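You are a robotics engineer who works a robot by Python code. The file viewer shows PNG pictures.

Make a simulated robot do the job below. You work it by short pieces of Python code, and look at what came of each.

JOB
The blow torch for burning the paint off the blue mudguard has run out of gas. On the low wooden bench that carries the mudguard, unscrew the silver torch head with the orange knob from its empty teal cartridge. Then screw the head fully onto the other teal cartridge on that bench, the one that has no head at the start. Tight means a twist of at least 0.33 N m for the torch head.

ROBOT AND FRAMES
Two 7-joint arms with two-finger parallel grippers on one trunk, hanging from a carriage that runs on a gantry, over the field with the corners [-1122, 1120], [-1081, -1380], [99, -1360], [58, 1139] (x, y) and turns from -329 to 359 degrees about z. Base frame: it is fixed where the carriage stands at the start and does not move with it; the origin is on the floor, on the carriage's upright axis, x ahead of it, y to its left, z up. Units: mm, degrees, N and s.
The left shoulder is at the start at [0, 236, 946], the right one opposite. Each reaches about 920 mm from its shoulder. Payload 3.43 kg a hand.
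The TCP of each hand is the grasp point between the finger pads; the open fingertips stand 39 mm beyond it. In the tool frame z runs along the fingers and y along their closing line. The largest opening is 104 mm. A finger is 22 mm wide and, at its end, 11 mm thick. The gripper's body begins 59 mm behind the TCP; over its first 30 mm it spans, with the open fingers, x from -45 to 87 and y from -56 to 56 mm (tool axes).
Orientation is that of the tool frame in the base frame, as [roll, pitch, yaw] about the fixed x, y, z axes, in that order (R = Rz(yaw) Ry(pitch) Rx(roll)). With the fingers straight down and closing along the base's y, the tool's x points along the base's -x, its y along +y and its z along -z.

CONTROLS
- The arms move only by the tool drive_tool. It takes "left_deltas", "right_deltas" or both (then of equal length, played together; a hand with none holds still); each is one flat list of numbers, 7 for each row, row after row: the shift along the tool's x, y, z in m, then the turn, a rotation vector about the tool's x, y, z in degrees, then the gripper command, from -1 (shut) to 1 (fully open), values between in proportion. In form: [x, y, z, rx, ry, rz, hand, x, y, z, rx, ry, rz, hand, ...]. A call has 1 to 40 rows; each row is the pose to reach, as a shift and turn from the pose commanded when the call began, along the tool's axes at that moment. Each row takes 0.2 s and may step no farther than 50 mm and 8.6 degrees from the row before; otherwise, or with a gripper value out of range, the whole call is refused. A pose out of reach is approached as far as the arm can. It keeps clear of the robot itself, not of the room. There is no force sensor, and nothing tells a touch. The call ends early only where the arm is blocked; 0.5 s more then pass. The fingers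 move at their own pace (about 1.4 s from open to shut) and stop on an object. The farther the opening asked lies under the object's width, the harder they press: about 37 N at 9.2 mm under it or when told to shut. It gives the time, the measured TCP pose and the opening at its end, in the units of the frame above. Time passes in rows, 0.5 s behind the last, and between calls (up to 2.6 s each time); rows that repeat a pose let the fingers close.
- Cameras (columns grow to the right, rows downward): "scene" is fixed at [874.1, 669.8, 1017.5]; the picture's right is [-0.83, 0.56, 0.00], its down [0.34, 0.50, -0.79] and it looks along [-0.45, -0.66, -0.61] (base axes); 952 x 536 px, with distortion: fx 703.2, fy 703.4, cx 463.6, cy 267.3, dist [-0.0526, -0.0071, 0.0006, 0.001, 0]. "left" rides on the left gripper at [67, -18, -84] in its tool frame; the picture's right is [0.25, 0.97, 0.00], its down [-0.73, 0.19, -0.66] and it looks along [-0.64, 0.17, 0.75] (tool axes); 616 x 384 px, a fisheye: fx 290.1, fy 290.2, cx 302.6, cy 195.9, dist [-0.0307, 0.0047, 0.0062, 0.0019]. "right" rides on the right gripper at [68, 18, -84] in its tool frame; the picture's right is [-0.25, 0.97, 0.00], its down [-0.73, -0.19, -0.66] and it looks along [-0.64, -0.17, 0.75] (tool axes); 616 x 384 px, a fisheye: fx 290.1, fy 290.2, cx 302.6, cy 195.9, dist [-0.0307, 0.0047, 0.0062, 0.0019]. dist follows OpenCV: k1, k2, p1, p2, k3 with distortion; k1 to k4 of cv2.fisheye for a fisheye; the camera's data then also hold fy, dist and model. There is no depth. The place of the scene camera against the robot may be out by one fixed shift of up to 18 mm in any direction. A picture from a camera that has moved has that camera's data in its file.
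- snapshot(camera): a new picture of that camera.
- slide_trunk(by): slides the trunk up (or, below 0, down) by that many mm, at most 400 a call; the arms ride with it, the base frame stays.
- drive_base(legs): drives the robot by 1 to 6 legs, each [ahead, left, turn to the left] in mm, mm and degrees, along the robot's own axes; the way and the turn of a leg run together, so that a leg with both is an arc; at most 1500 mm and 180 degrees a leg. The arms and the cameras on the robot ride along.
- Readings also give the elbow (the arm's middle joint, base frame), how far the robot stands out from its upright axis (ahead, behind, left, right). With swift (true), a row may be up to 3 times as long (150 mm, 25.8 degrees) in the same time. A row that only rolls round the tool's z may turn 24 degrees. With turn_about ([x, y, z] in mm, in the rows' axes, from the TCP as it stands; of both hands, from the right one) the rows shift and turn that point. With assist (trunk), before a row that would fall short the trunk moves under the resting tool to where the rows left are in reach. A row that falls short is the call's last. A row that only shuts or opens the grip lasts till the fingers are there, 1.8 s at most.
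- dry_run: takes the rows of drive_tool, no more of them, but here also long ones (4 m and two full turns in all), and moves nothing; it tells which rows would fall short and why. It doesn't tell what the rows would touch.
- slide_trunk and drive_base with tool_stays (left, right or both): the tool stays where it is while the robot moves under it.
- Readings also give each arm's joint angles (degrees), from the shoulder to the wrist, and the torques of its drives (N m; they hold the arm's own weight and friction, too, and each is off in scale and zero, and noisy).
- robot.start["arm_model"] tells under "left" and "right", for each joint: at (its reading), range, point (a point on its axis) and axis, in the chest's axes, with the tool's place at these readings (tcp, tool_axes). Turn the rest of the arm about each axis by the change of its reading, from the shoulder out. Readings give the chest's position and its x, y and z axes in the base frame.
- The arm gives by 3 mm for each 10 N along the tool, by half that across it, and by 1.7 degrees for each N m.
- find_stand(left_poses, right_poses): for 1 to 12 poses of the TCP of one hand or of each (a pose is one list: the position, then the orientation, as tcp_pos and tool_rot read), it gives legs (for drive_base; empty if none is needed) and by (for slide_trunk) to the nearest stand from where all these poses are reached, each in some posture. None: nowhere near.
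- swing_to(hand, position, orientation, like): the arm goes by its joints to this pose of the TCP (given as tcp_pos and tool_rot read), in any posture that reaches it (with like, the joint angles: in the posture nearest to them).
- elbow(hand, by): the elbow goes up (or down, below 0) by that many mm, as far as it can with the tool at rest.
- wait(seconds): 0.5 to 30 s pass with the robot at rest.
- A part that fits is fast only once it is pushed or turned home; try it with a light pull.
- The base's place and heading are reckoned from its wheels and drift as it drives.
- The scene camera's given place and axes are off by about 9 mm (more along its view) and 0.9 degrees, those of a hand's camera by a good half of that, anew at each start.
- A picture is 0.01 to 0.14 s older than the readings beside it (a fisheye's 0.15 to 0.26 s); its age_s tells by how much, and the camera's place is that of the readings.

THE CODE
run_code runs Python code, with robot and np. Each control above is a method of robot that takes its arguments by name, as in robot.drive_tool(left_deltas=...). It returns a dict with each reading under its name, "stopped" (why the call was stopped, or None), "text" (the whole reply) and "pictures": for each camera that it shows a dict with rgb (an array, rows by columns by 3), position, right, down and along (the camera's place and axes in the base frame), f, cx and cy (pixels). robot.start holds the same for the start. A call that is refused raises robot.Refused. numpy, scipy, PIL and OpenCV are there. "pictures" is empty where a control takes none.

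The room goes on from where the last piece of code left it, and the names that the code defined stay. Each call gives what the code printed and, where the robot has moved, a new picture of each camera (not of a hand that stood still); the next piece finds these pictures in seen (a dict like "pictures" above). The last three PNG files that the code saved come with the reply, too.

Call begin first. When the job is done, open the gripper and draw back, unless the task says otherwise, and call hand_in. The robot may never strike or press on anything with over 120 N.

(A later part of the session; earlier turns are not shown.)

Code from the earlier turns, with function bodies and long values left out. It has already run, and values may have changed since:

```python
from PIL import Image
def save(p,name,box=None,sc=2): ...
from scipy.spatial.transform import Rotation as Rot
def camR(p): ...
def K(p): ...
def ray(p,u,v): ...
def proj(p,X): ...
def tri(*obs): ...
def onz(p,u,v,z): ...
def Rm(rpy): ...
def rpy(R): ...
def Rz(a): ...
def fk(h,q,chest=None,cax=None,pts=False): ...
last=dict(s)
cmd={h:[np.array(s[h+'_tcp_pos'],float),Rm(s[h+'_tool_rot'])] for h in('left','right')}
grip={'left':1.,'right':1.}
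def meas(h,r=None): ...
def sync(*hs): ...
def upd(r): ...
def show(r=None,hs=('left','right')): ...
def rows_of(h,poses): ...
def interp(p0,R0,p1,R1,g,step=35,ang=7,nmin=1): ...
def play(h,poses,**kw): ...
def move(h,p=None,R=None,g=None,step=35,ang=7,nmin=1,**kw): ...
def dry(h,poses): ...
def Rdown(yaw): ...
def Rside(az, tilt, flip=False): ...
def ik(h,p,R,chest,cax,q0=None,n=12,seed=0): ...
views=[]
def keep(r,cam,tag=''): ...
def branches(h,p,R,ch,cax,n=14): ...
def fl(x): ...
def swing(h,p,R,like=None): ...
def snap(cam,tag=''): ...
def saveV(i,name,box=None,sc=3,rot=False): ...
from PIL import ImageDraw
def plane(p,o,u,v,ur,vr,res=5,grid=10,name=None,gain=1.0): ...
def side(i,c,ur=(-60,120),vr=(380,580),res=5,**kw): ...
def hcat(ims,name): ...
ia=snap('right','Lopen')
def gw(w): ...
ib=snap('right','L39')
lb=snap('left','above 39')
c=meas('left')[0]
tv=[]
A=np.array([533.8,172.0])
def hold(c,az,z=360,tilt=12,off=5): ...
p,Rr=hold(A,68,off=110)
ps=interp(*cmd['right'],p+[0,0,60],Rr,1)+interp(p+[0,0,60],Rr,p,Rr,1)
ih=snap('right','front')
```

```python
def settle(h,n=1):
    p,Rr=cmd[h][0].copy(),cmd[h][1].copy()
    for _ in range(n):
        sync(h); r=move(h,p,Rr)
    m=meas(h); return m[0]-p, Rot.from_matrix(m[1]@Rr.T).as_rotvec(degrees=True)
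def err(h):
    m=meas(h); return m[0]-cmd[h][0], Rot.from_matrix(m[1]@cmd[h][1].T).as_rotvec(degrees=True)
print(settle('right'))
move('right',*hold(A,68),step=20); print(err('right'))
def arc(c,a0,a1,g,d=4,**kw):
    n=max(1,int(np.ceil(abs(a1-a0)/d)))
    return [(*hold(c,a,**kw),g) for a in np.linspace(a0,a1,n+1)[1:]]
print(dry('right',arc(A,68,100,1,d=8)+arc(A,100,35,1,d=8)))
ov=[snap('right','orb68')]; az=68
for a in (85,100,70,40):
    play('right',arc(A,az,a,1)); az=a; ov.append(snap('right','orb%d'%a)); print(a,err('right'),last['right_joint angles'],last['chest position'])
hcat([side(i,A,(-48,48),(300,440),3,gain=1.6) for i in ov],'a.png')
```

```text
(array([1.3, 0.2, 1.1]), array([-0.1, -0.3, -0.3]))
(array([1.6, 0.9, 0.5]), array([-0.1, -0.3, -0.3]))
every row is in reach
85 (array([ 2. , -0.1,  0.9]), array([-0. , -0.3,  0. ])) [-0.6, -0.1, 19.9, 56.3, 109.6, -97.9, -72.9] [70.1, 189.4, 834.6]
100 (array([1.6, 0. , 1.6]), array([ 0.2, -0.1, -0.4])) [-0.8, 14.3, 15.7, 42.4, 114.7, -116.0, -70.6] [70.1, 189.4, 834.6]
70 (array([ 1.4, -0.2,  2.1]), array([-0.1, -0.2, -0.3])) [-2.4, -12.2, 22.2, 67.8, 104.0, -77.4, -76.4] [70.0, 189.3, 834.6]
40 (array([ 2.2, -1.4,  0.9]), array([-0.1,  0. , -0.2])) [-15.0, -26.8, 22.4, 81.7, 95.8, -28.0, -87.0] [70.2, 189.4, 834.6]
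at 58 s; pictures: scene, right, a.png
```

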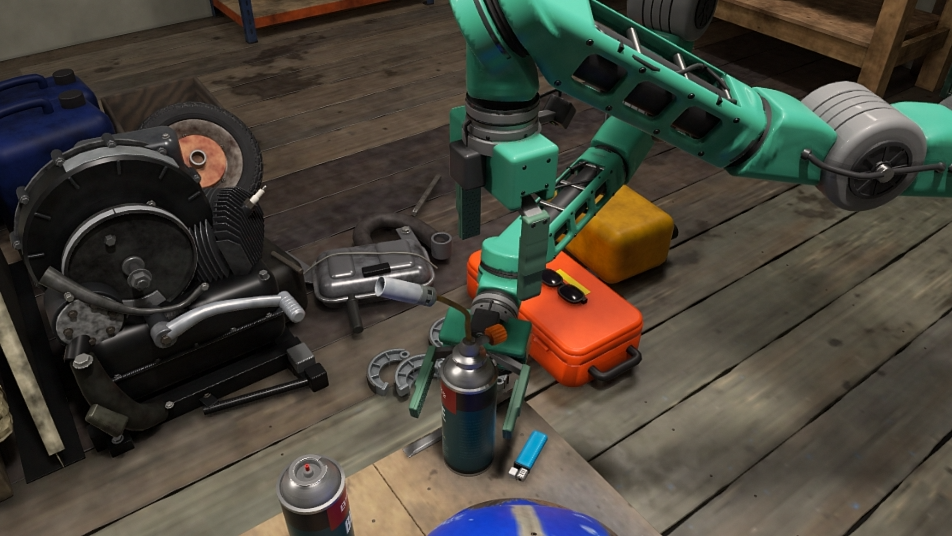

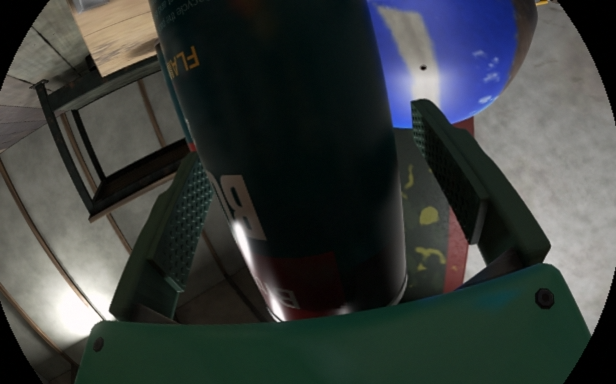

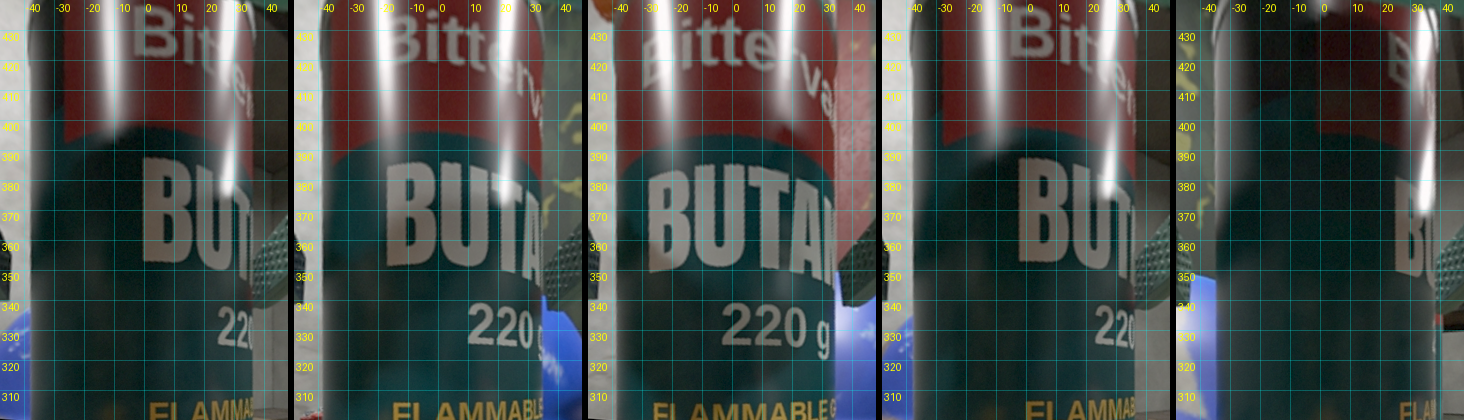

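```python
from scipy.ndimage import gaussian_filter1d
def sil(i,c,zr=(300,400),rad=33.3,win=7):
    p=views[i]; o=np.array(p['position'][:2]); D=np.linalg.norm(np.array(c)-o); d=(np.array(c)-o)/D; u=np.array([d[1],-d[0]])
    res=5; im=np.array(side(i,c,(-55,55),zr,res,grid=0,gain=1.8)).astype(float)
    g=np.linalg.norm(gaussian_filter1d(im,1.5,axis=1,order=1),axis=2); g=np.sqrt(g).mean(0)
    us=np.arange(-55,55,1/res); w=rad/np.sqrt(1-(rad/D)**2); e=[]
    for sg in(-1,1):
        m=np.abs(us-sg*w)<win; k=np.argmax(np.where(m,g,0)); ww=g[k-3:k+4]-g[k-3:k+4].min(); e.append((us[k-3:k+4]*ww).sum()/ww.sum())
    a=np.arctan(np.array(e)/D); Dn=rad/np.sin((a[1]-a[0])/2); am=a.mean()
    X=o+Dn*(np.cos(am)*d+np.sin(am)*u)
    tp,tR=p['tcp']; fw=tR[:2,2]/np.linalg.norm(tR[:2,2]); lat=tR[:2,1]
    return X,np.array([(X-tp[:2])@fw,(X-tp[:2])@lat]),np.array(e)
for i in ov: print(views[i]['tag'],*sil(i,A))
```

```text
orb68 [532.1 174.8] [5.3 3.8] [-37.9  31.5]
orb85 [531.3 169. ] [1.7 4.2] [-38.6  34.6]
orb100 [531.9 169.1] [2.6 4. ] [-38.7  34. ]
orb70 [532.3 176.2] [8.  4.2] [-37.7  30.5]
orb40 [531.9 169.1] [0.7 1.5] [-34.9  38.3]
at 58 s; pictures: none, as the robot has not moved
```

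```python
AR=np.array([531.8,169.1]); AL=np.array([533.8,172.0])
play('right',arc(A,40,70,1))
p,Rr=hold(A,70,off=130); move('right',p,Rr)
move('right',[505,35,465],Rside(75,25,True))
def head(c,az,back=0,h=441,th=35,dz=0):
    R=Rside(az,90-th,True); return np.array([c[0],c[1],h+dz])-(19.5+back)*R[:,2],R
p1,R1_=head(AL,-5,back=130)
ps=interp(*cmd['left'],[p1[0],p1[1],610],R1_,1,step=25,ang=5)+interp([p1[0],p1[1],610],R1_,p1,R1_,gw(64))+interp(p1,R1_,*head(AL,-5,back=45),gw(64),step=20)
print(p1,dry('left',ps+interp(*head(AL,-5,back=45),*head(AL,-5),gw(64))))
play('left',ps); print(settle('left')); show()
ir=snap('right','watch'); il=snap('left','pre45')
side(ir,AR,(-120,80),(390,560),5,gain=1.5,name='a.png'); saveV(il,'b.png',(150,30,480,330),3)
```

```text
[448.4 179.5 563.5] left hand would fall short: row 15, 16 (row 15: joint 3, 7 at its end (1 is at the shoulder); short by 13.0 mm and 1.0 degrees; another posture of the arm reaches the last pose; with assist the robot looks for a place from which the rows are in reach)
(array([-0.5, -1.7,  0.1]), array([0.2, 0.1, 0.1]))
left [496.4, 173.5, 493.9] [179.8, 34.9, 175.0] w 63.3 q [-38.3, -4.7, 12.8, 112.9, 125.8, 110.5, 172.2] tq [0.1, 12.34, 12.35, 8.67, -0.44, -0.65, -0.02]
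right [507.5, 34.0, 463.3] [-179.5, 64.9, -105.1] w 103.8 q [15.5, -25.1, 44.8, 78.5, 102.9, -114.3, -45.0] tq [-0.2, 10.82, 21.42, 7.65, 1.45, 0.6, -0.33]
stopped None chest [70.1, 188.1, 824.0] base [73.7, 185.9, -0.2] t 67.6
at 68 s; pictures: scene, right, left, a.png, b.png
```

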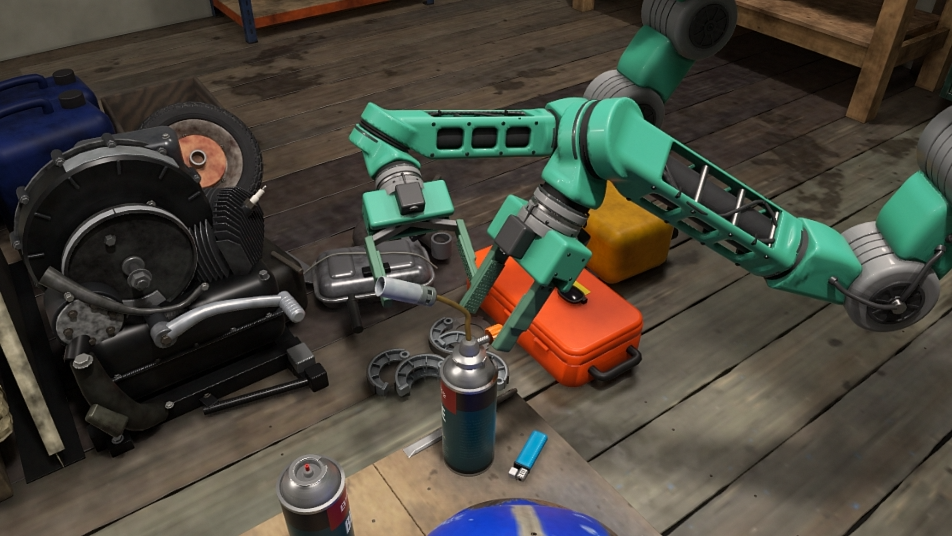

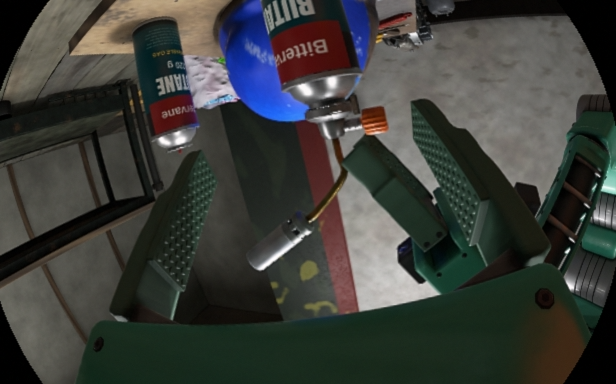

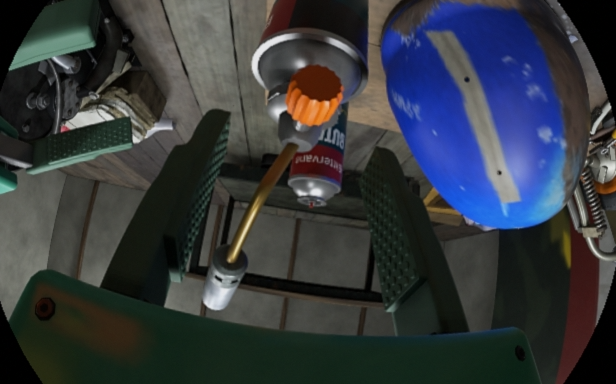

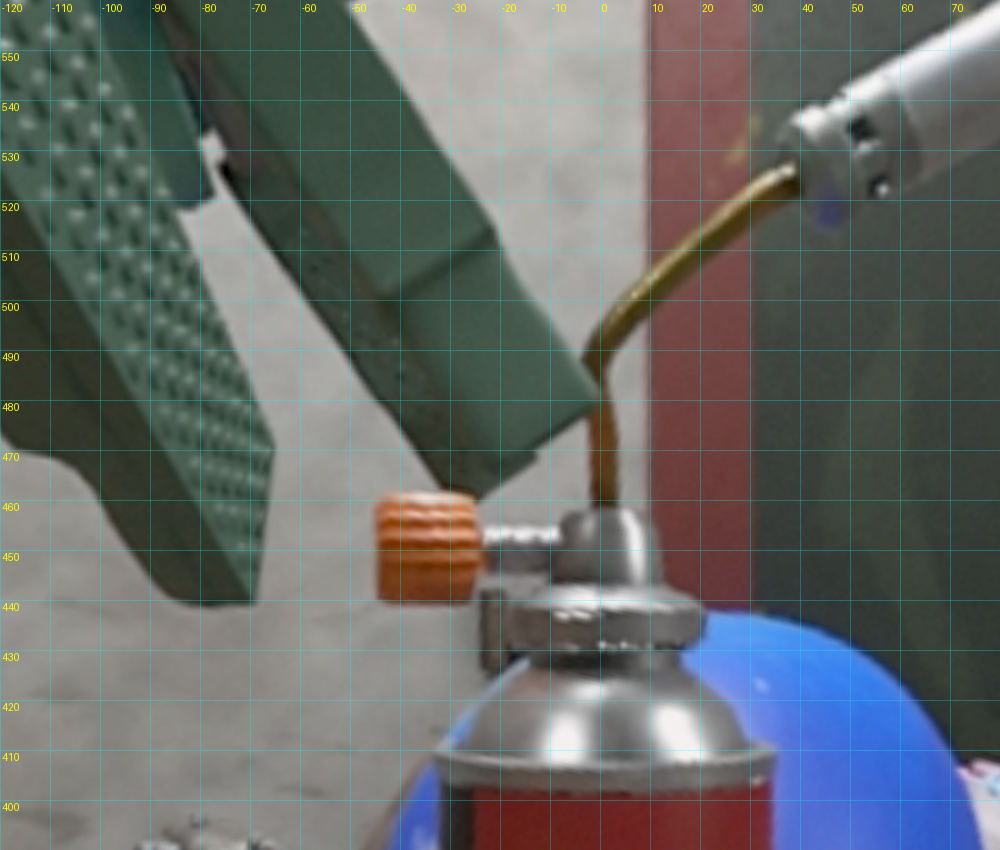

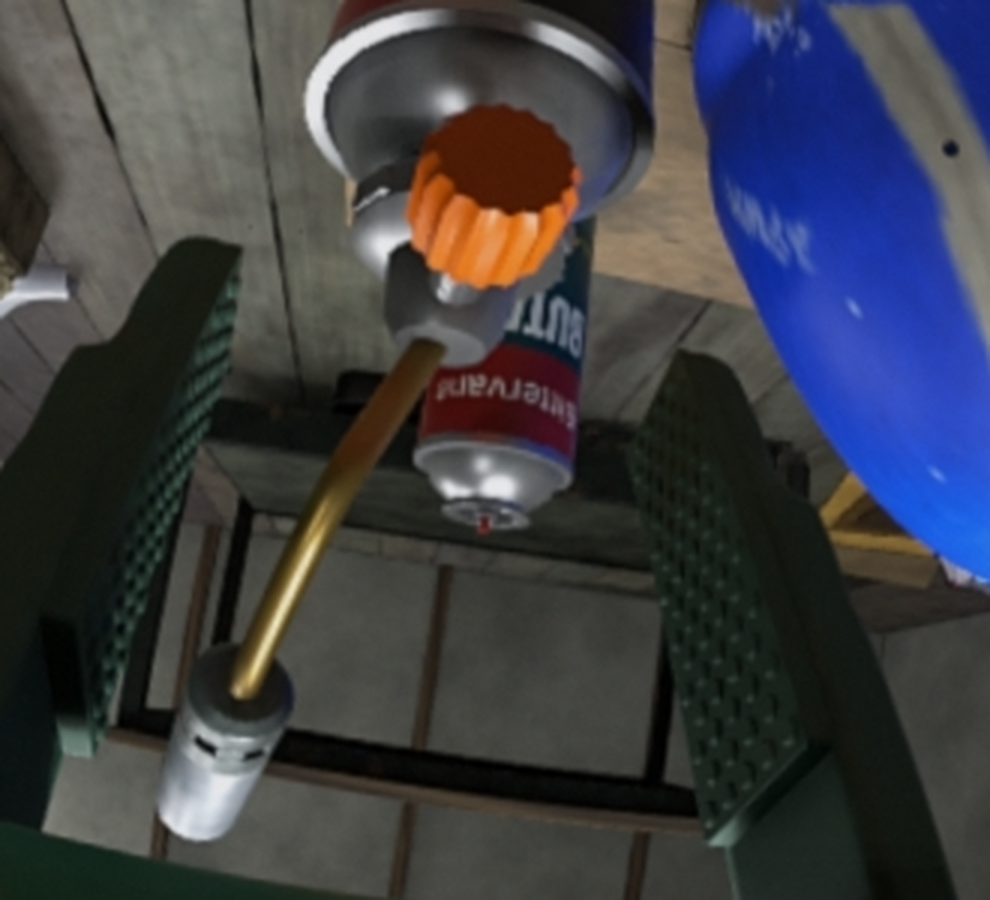

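```python
move('left',*head(AL,-5,back=130))
ps=interp(*cmd['left'],[450,330,610],Rside(-20,55,True),grip['left'])
t=dry('left',ps); print(t)
if 'every row' in t: play('left',ps)
show()
ch=np.array(last['chest position']); cax=last['chest axes']
q0=np.array(last['left_joint angles'])
tp=[450,330,610]; tR=Rside(-10,55,True)
bs=branches('left',tp,tR,ch,cax); print(bs)
q1=[q for q in bs if q[5]<0][0]
for t in np.linspace(0,1,9):
    p,Rr=fk('left',q0+(q1-q0)*t,ch,cax); print('  ',p,p+39*Rr[:,2])
print(branches('left',*head(AL,-5),ch,cax))
```

```text
every row is in reach
left [449.2, 330.6, 611.8] [179.9, 35.4, 159.7] w 63.3 q [-11.2, -19.7, 26.7, 134.1, 135.3, 134.6, 123.8] tq [-0.18, 7.89, 10.73, 6.8, 0.02, -0.34, 0.07]
right [507.3, 34.0, 463.2] [-179.5, 64.9, -105.1] w 103.8 q [15.5, -25.1, 44.8, 78.5, 102.9, -114.3, -45.0] tq [-0.34, 10.69, 21.61, 7.77, 1.39, 0.69, -0.31]
stopped None chest [70.0, 188.1, 824.0] base [73.7, 185.9, -0.2] t 70.2
[array([-15.8, -41.5,  55.8, 118.9, 134.9, 121.7, 142.3]), array([ -15.8,  -64.8,   80.8,  107.4,   31. , -107.3,   38.9])]
   [449.1 330.  610.3] [470.2 322.3 578.5]
   [500.9 427.3 664.8] [531.9 437.7 643.5]
   [512.5 478.  766.9] [545.9 498.  764.5]
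   [500.4 454.6 869.2] [531.8 470.9 885.6]
   [486.3 370.1 921.6] [515.3 371.4 947.6]
   [482.5 271.6 896.2] [510.9 255.4 917.5]
   [485.4 215.5 803.3] [514.3 189.7 807.4]
   [479.6 237.  688.4] [507.3 215.6 671.2]
   [450. 330. 610.] [472.  326.1 578.1]
[array([-36.1, -15.4,  34.3,  92.9,  12.3, -97.5,  58.6]), array([ -36.1,  -44.8,   92.1,   49.2,  138.9,   78.8, -168.5])]
at 70 s; pictures: scene, left
```

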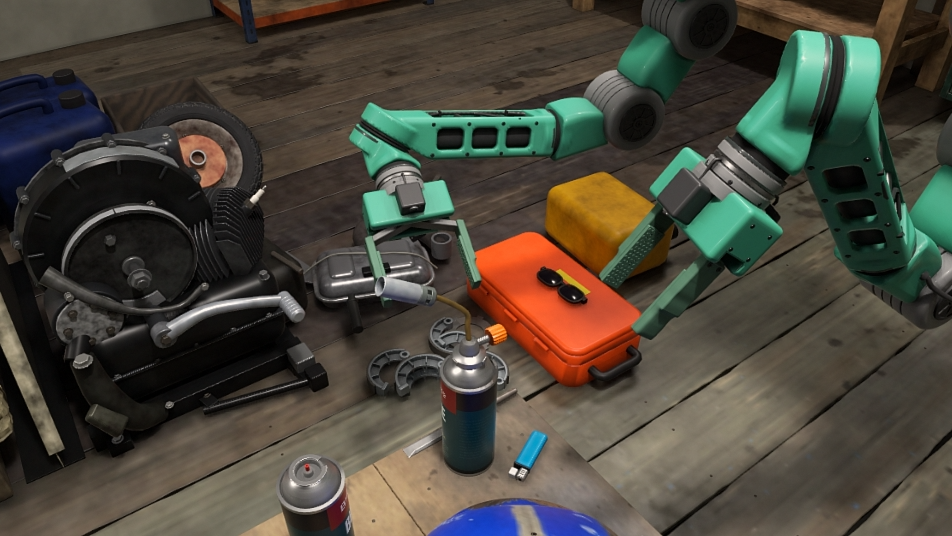

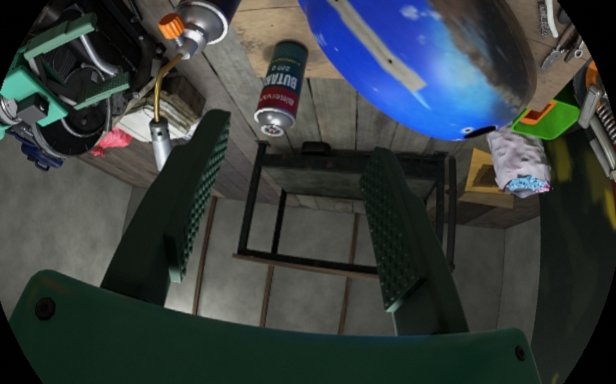

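```python
q1=ik('left',np.array(tp),tR,ch,cax,q0=np.array([-15.8,-25,35,125,35,-120,45.]),n=1)[0]; print(q1)
try:
    r=swing('left',tp,tR,q1); show()
except robot.Refused as e: print('refused',e)
```

```text
Traceback (most recent call last):
  File "code21", line 2, in <module>
    q1=ik('left',np.array(tp),tR,ch,cax,q0=np.array([-15.8,-25,35,125,35,-120,45.]),n=1)[0]; print(q1)
       ~~~~~~~~~~~~~~~~~~~~~~~~~~~~~~~~~~~~~~~~~~~~~~~~~~~~~~~~~~~~~~~~~~~~~~~~~~~~~~~~~^^^
IndexError: list index out of range
at 70 s; pictures: none, as the robot has not moved
```

```python
q1=np.array([-15.8,-45,58,118,35,-118,45.])
try:
    r=swing('left',tp,tR,q1); show()
except robot.Refused as e: print('refused',e)
```

```text
left [449.2, 330.2, 605.4] [-179.6, 35.1, 170.1] w 63.3 q [-15.6, -39.6, 48.5, 121.6, 36.6, -117.5, 43.8] tq [0.15, 5.33, 11.51, 8.48, -0.11, 0.42, 0.0]
right [507.4, 33.9, 463.3] [-179.6, 64.9, -105.1] w 103.8 q [15.5, -17.6, 29.5, 86.2, 102.9, -114.3, -45.0] tq [-0.25, 11.26, 20.13, 7.66, 1.47, 0.63, -0.32]
stopped None chest [69.9, 187.6, 843.5] base [73.7, 185.9, -0.2] t 77.2
at 77 s; pictures: scene, left
```

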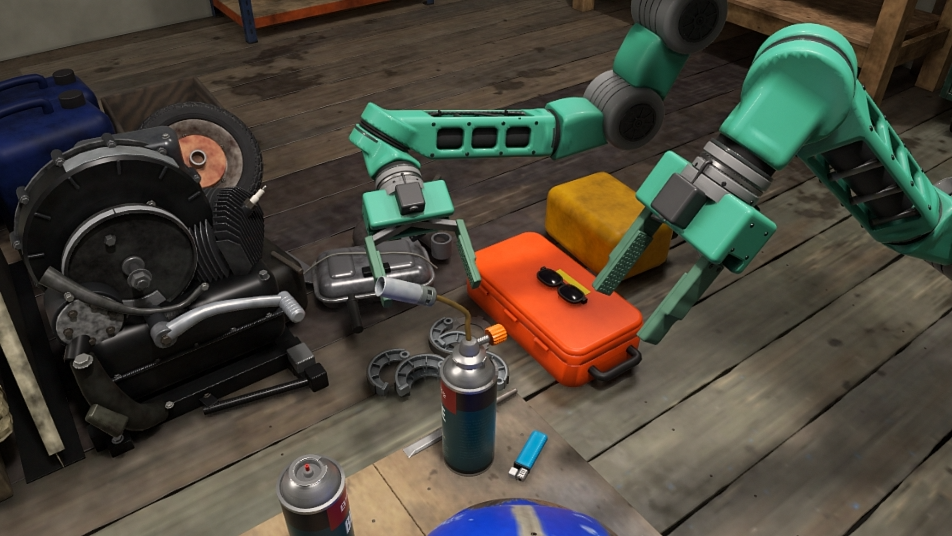

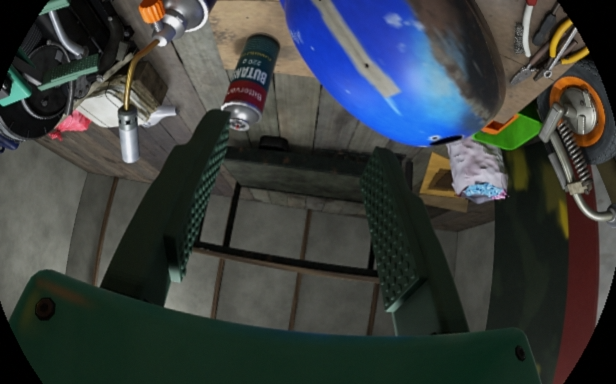

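```python
def go(h,ps,**kw):
    t=''
    t=dry(h,ps[:40])
    if 'every row' not in t: print('DRY:',t); return None
    return play(h,ps,**kw)
sync('left')
g=grip['left']
ps=interp(*cmd['left'],*head(AL,-5,back=130),g,step=25)+interp(*head(AL,-5,back=130),*head(AL,-5,back=45),g,step=20)
print(dry('left',ps+interp(*head(AL,-5,back=45),*head(AL,-5),g)))
go('left',ps); print(settle('left'))
move('left',*head(AL,-5,back=12),step=8); print(err('left')); show()
ir=snap('right','watch'); il=snap('left','pre12')
side(ir,AR,(-100,60),(390,520),6,gain=1.5,name='a.png'); saveV(il,'b.png',(150,30,480,330),3)
```

```text
every row is in reach
(array([ 0.3, -0.2, -1.1]), array([0.1, 0.2, 0.1]))
(array([ 0.3,  1.1, -1.3]), array([0.1, 0.2, 0.1]))
left [516.1, 174.7, 465.5] [179.9, 34.8, 175.0] w 63.3 q [-36.6, -19.1, 38.8, 89.9, 10.9, -95.3, 58.8] tq [-0.2, 10.96, 14.22, 9.35, -0.45, 0.29, 0.05]
right [506.9, 33.8, 467.0] [-179.5, 64.9, -105.1] w 103.8 q [15.5, -17.7, 29.8, 86.5, 103.1, -114.5, -44.5] tq [-0.16, 11.31, 20.19, 7.61, 1.47, 0.6, -0.32]
stopped None chest [70.0, 187.6, 843.5] base [73.7, 185.9, -0.2] t 81.9
at 82 s; pictures: scene, right, left, a.png, b.png
```

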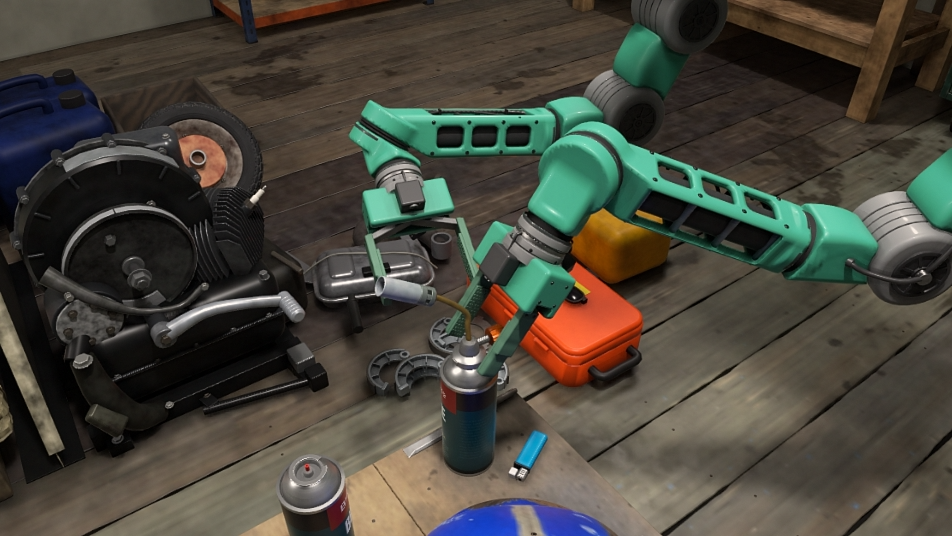

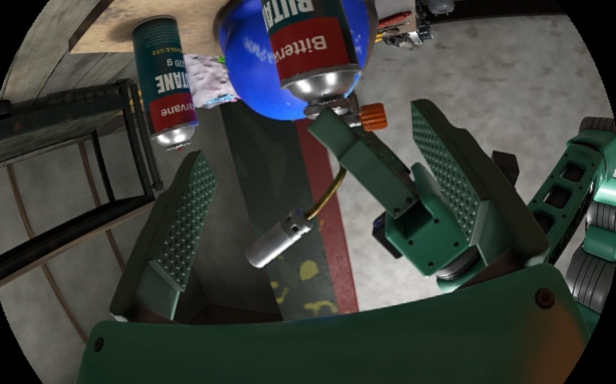

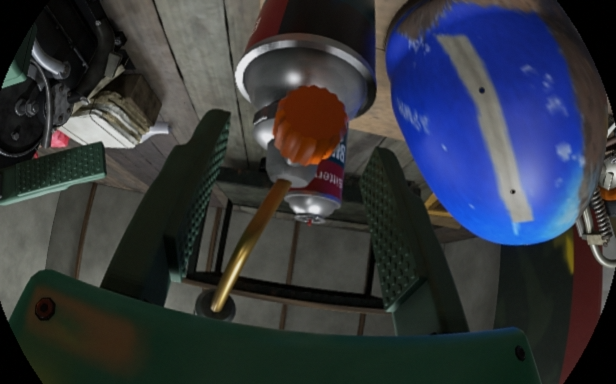

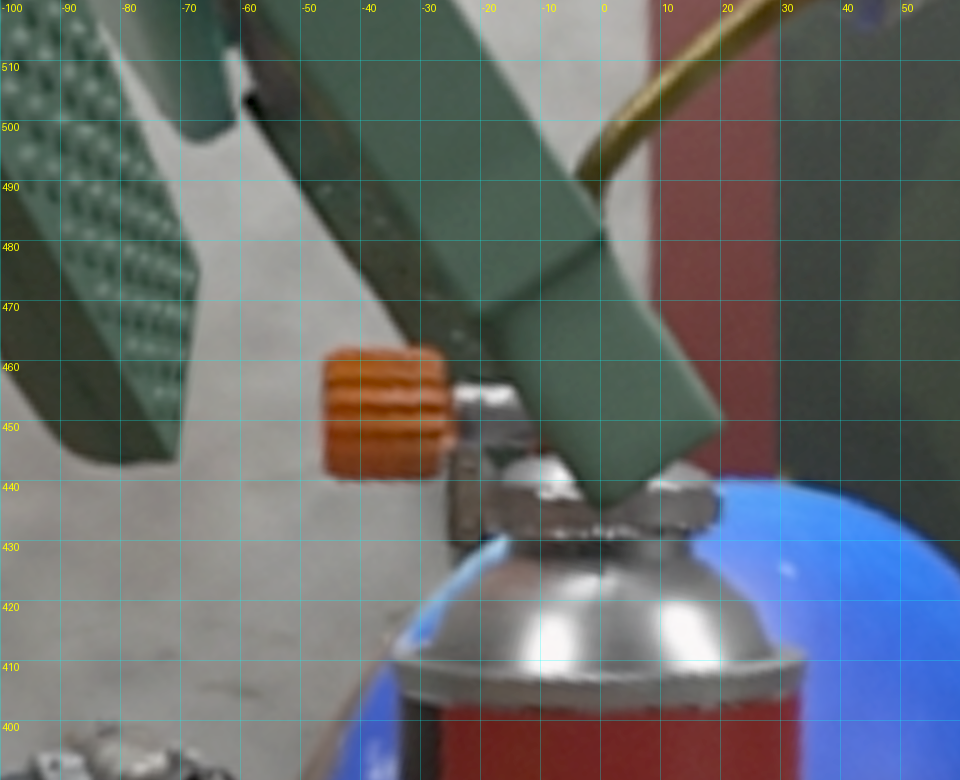

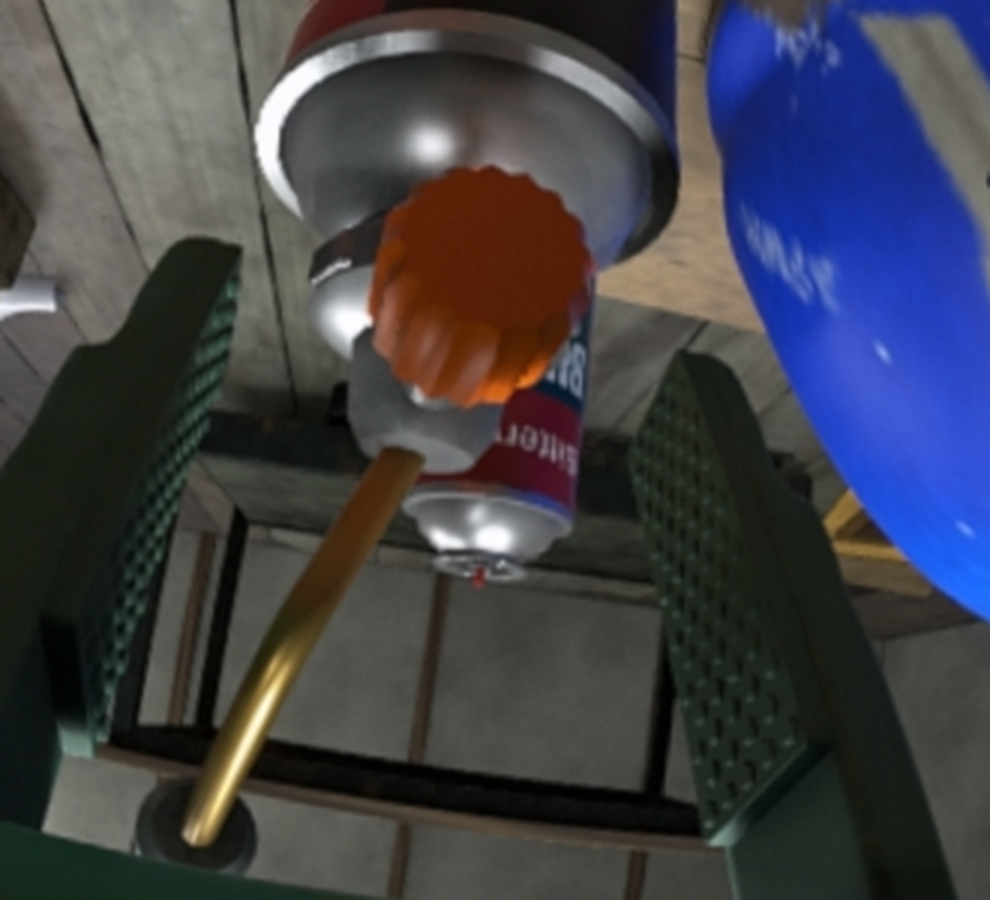

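```python
def circ(c,z,r,n=120): 
    a=np.linspace(0,2*np.pi,n); return np.stack([c[0]+r*np.cos(a),c[1]+r*np.sin(a),np.full(n,z)],1)
def overlay(i,sets,name=None,box=(150,30,480,330),sc=4,gain=1.3):
    p=views[i]; im=Image.fromarray((255*(p['rgb']/255.)**(1/gain)).astype('uint8')).crop(box); im=im.resize((im.width*sc,im.height*sc),Image.LANCZOS); d=ImageDraw.Draw(im)
    for X,col in sets:
        for u,v in (proj(p,X)+.5-box[:2])*sc: d.ellipse([u-1.2,v-1.2,u+1.2,v+1.2],fill=col)
    if name: im.save(name)
    return im
def fingers(tp,tR,w,tip):
    o=[]
    for sy in(-1,1):
        for t in np.linspace(-25,tip,40): o+=[[11,sy*w/2,t],[-11,sy*w/2,t]]
        for t in np.linspace(-11,11,20): o.append([t,sy*w/2,tip])
    return np.array(o)@tR.T+tp
tp_,tR_=views[il]['tcp']
overlay(il,[(circ(AL,410,34),'red'),(circ(AL,439,19.5),'yellow'),(circ(AL,459,8.5,50),'cyan'),(fingers(tp_,tR_,63.3,32.5),'magenta')],'a.png',box=(170,20,450,300))
overlay(ir,[(circ(AR,410,34),'red'),(circ(AR,439,19.5),'yellow'),(fingers(tp_,tR_,63.3,32.5),'magenta')],'b.png',box=(260,50,440,230),sc=6)
```

```text
at 82 s; pictures: a.png, b.png
```

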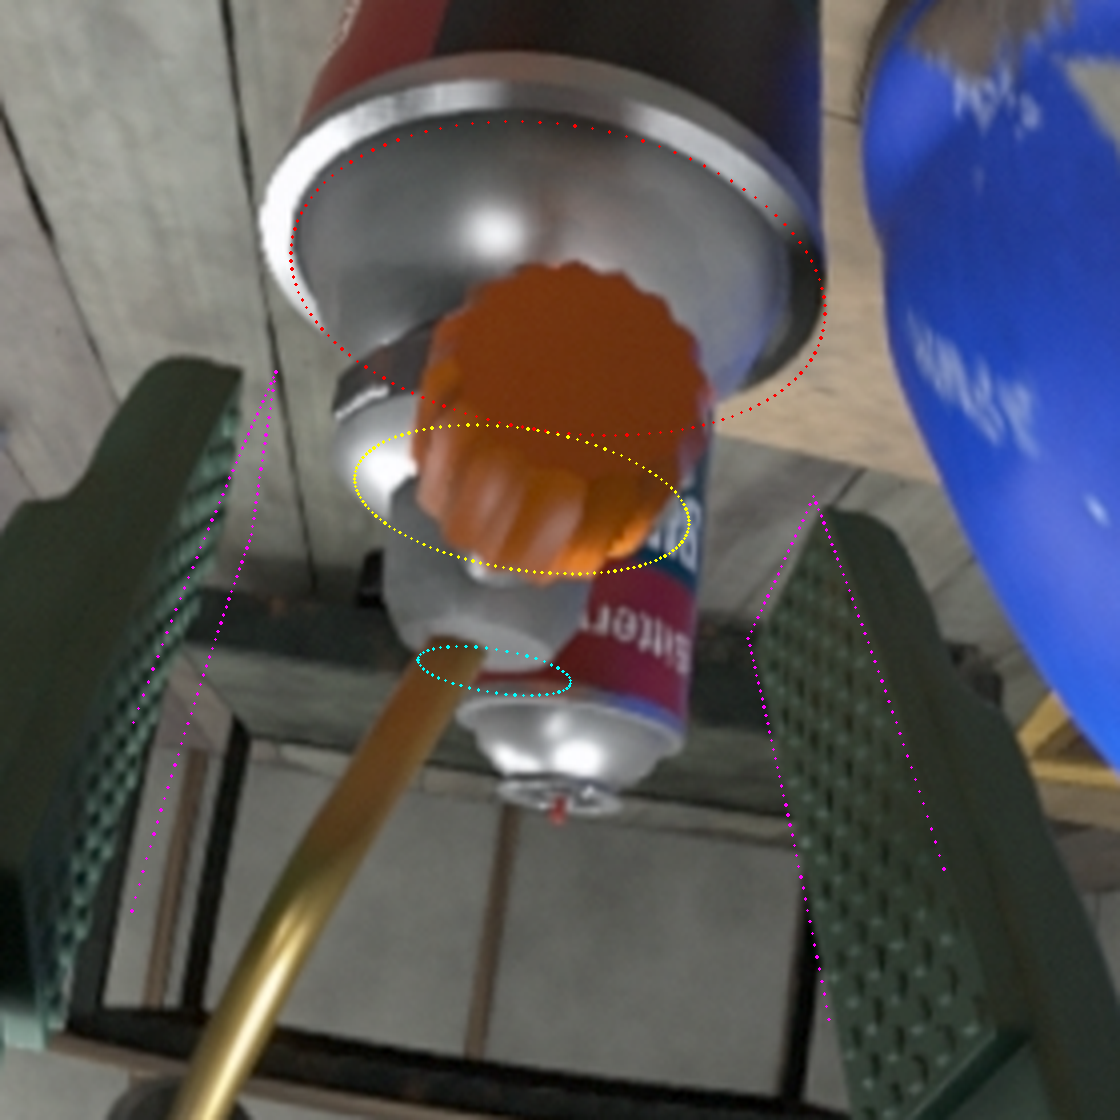

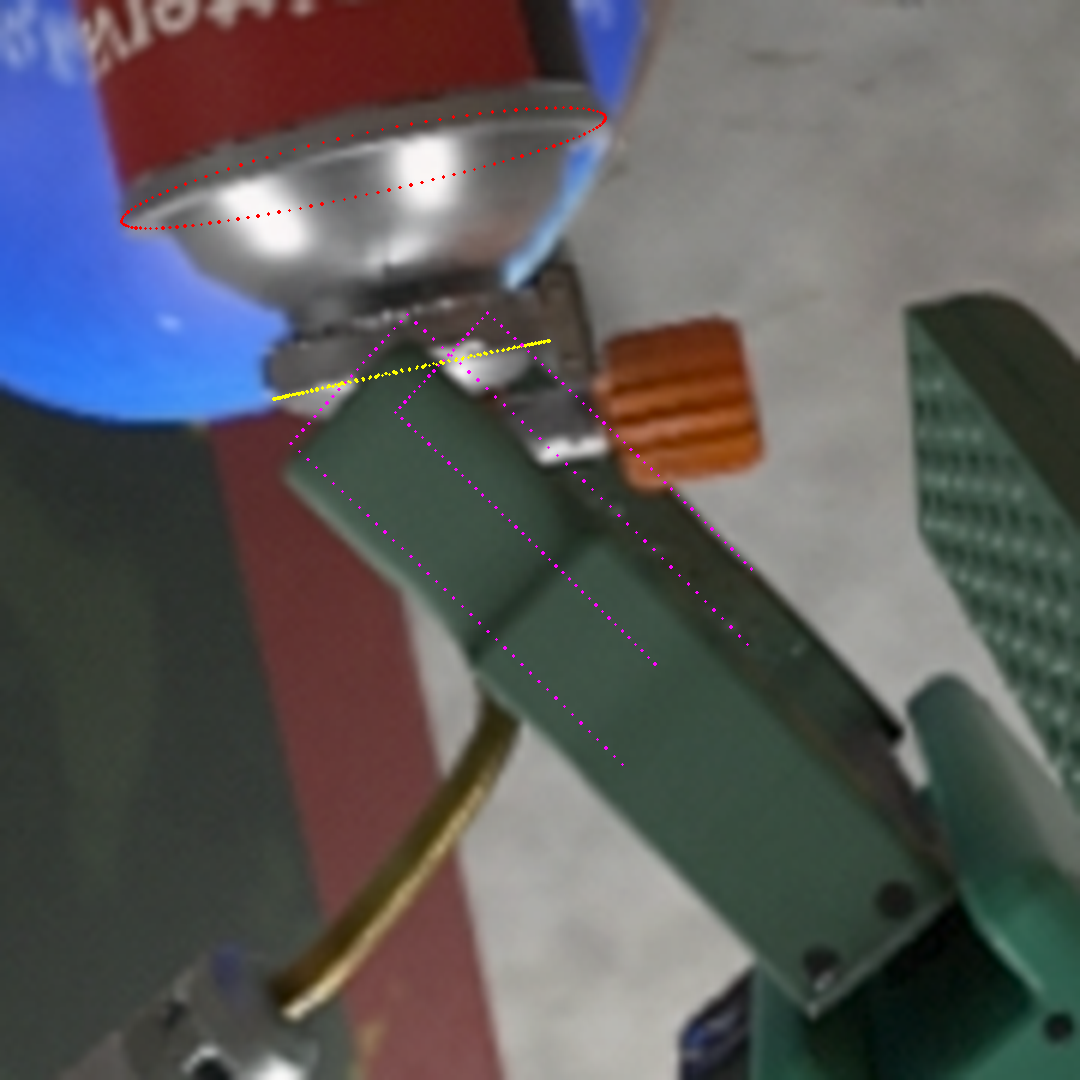

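```python
AL=np.array([533.0,171.3])
move('left',*head(AL,-5),g=gw(64),step=6); move('left',g=gw(46),nmin=2); print(err('left')); show()
ir=snap('right','watch'); il=snap('left','at46')
side(ir,AR,(-70,50),(395,485),8,gain=1.5,name='a.png'); saveV(il,'b.png',(170,30,450,300),4)
```

```text
(array([ 2. , -0.7, -1.2]), array([0.1, 0.2, 0.1]))
left [523.9, 171.6, 455.8] [179.9, 34.8, 175.0] w 45.8 q [-36.2, -17.8, 37.9, 88.1, 10.2, -93.4, 58.1] tq [0.16, 11.66, 14.32, 9.34, -0.39, 0.21, 0.01]
right [506.9, 33.8, 467.0] [-179.5, 64.9, -105.1] w 103.8 q [15.5, -17.7, 29.8, 86.5, 103.1, -114.5, -44.5] tq [-0.27, 11.12, 20.19, 7.64, 1.49, 0.62, -0.33]
stopped None chest [70.1, 187.6, 843.5] base [73.7, 185.9, -0.2] t 83.9
at 84 s; pictures: scene, left, a.png, b.png
```

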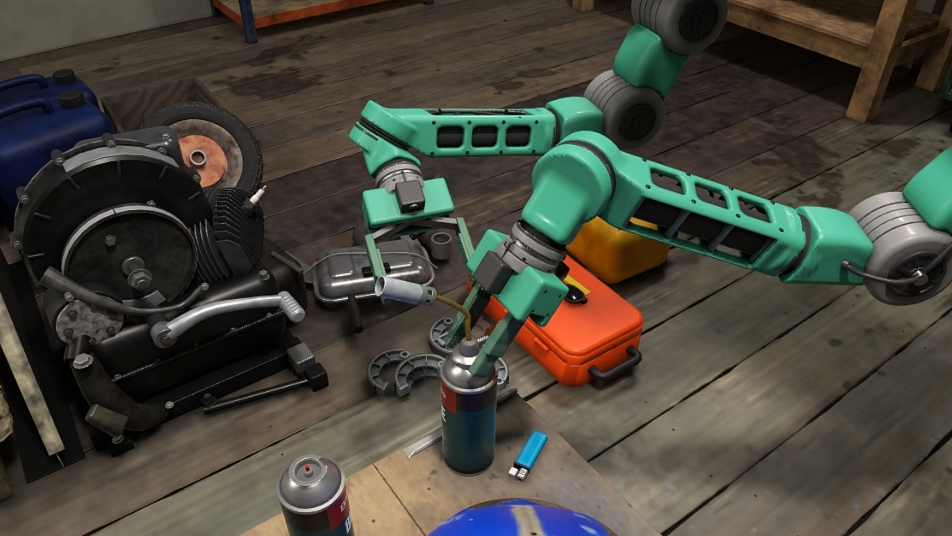

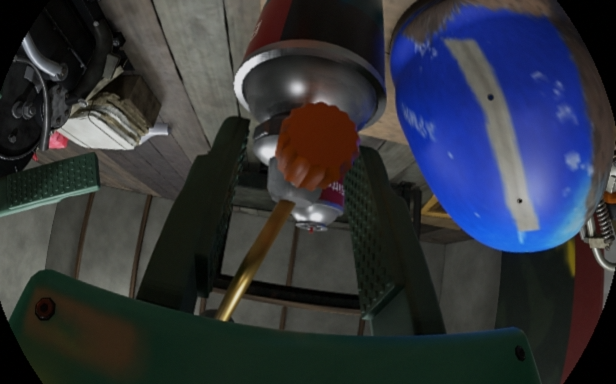

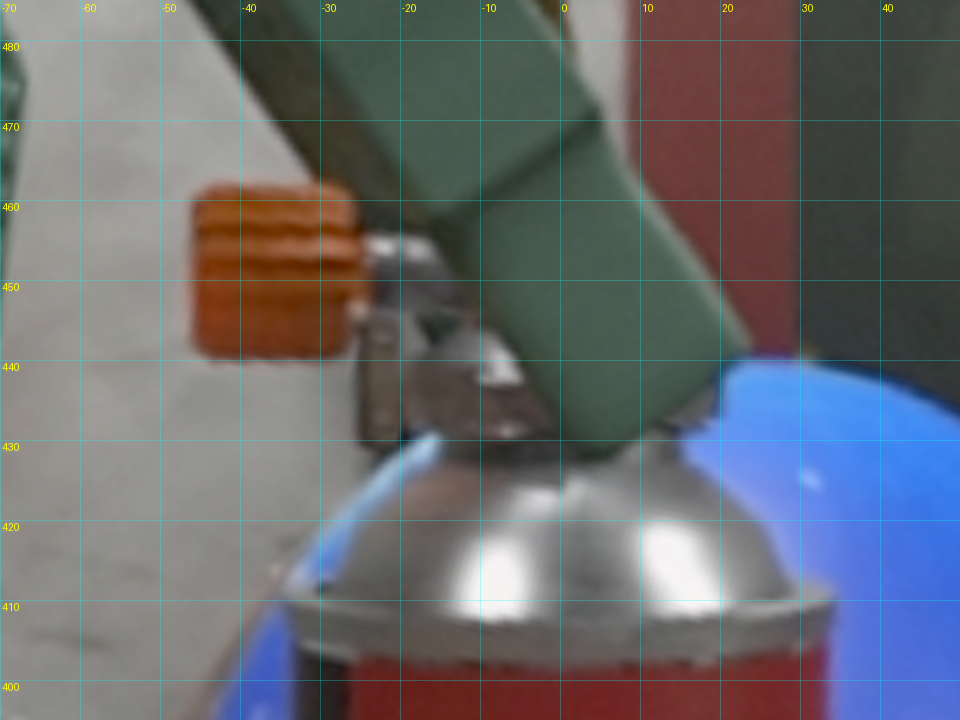

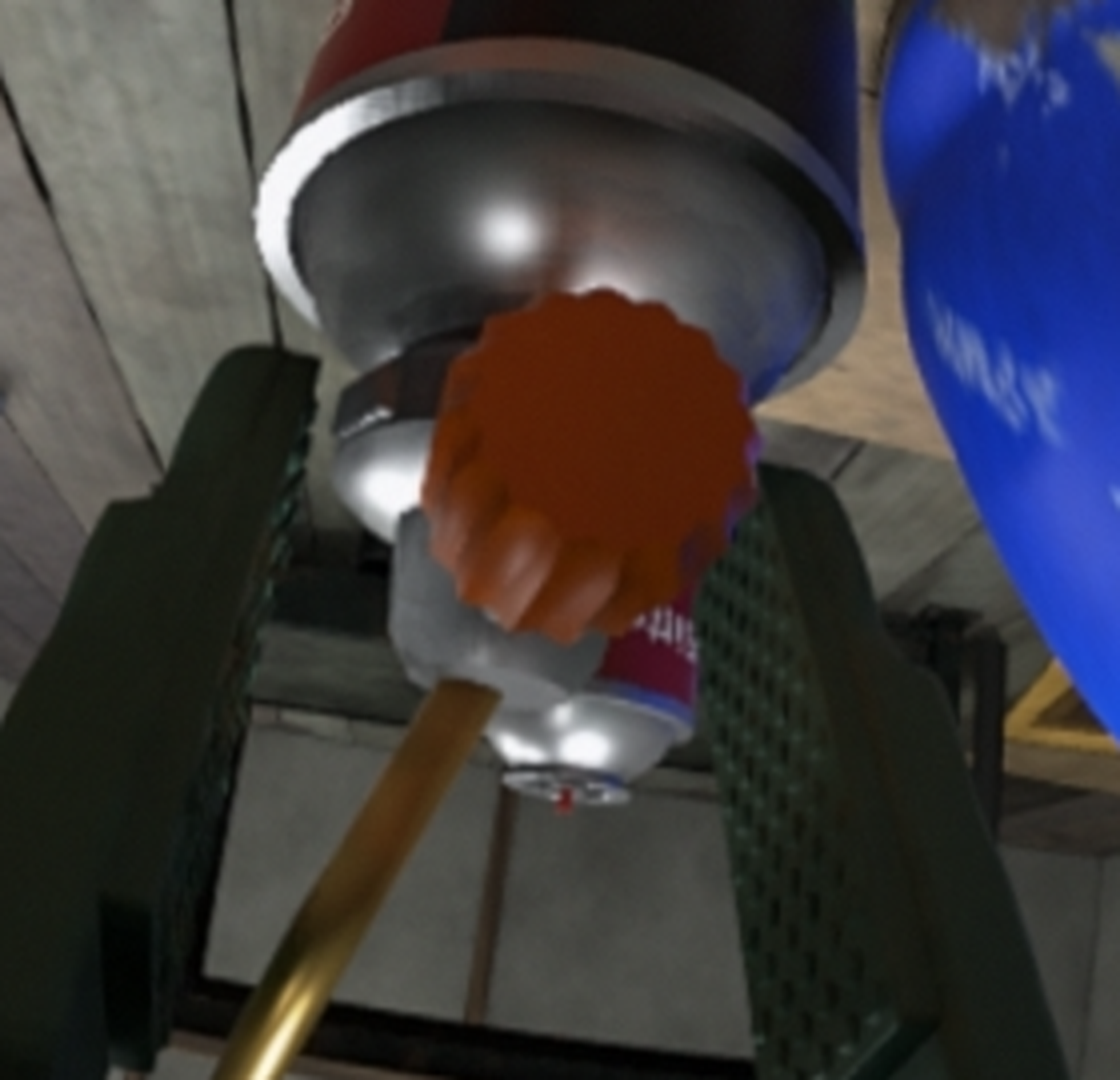

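```python
def tq(h,n=5):
    o=[]
    for _ in range(n):
        r=robot.wait(seconds=0.5); upd(r); o.append(r[h+'_joint torques'])
    return np.mean(o,0)
np.set_printoptions(precision=2)
move('left',*head(AL,-5,dz=-0.8))
print('free',tq('left')); free_L=meas('left')
move('left',g=gw(36),nmin=2); print(last['left_grip_width'])
move('left',g=-1,nmin=3); print(err('left')); show()
print('held',tq('left'))
ir=snap('right','watch'); il=snap('left','closed'); iref_A=il
side(ir,AR,(-70,50),(395,485),8,gain=1.5,name='a.png'); saveV(il,'b.png',(170,30,450,300),4)
```

```text
free [ 0.13 11.76 14.37  9.4  -0.38  0.21  0.02]
38.9
(array([ 2.54, -0.37, -0.47]), array([0.02, 0.2 , 0.  ]))
left [524.4, 171.9, 455.7] [180.0, 34.8, 175.0] w 38.9 q [-36.1, -17.8, 37.9, 88.1, 10.4, -93.3, 57.9] tq [0.63, 11.43, 14.21, 9.4, -0.64, 0.09, 0.0]
right [506.8, 33.6, 467.0] [-179.5, 64.9, -105.1] w 103.8 q [15.5, -17.7, 29.8, 86.5, 103.1, -114.5, -44.5] tq [-0.32, 11.26, 20.17, 7.62, 1.46, 0.61, -0.32]
stopped None chest [70.0, 187.4, 843.5] base [73.7, 185.9, -0.2] t 88.9
held [ 0.57 11.64 14.28  9.35 -0.61  0.07  0.01]
at 91 s; pictures: scene, left, a.png, b.png
```

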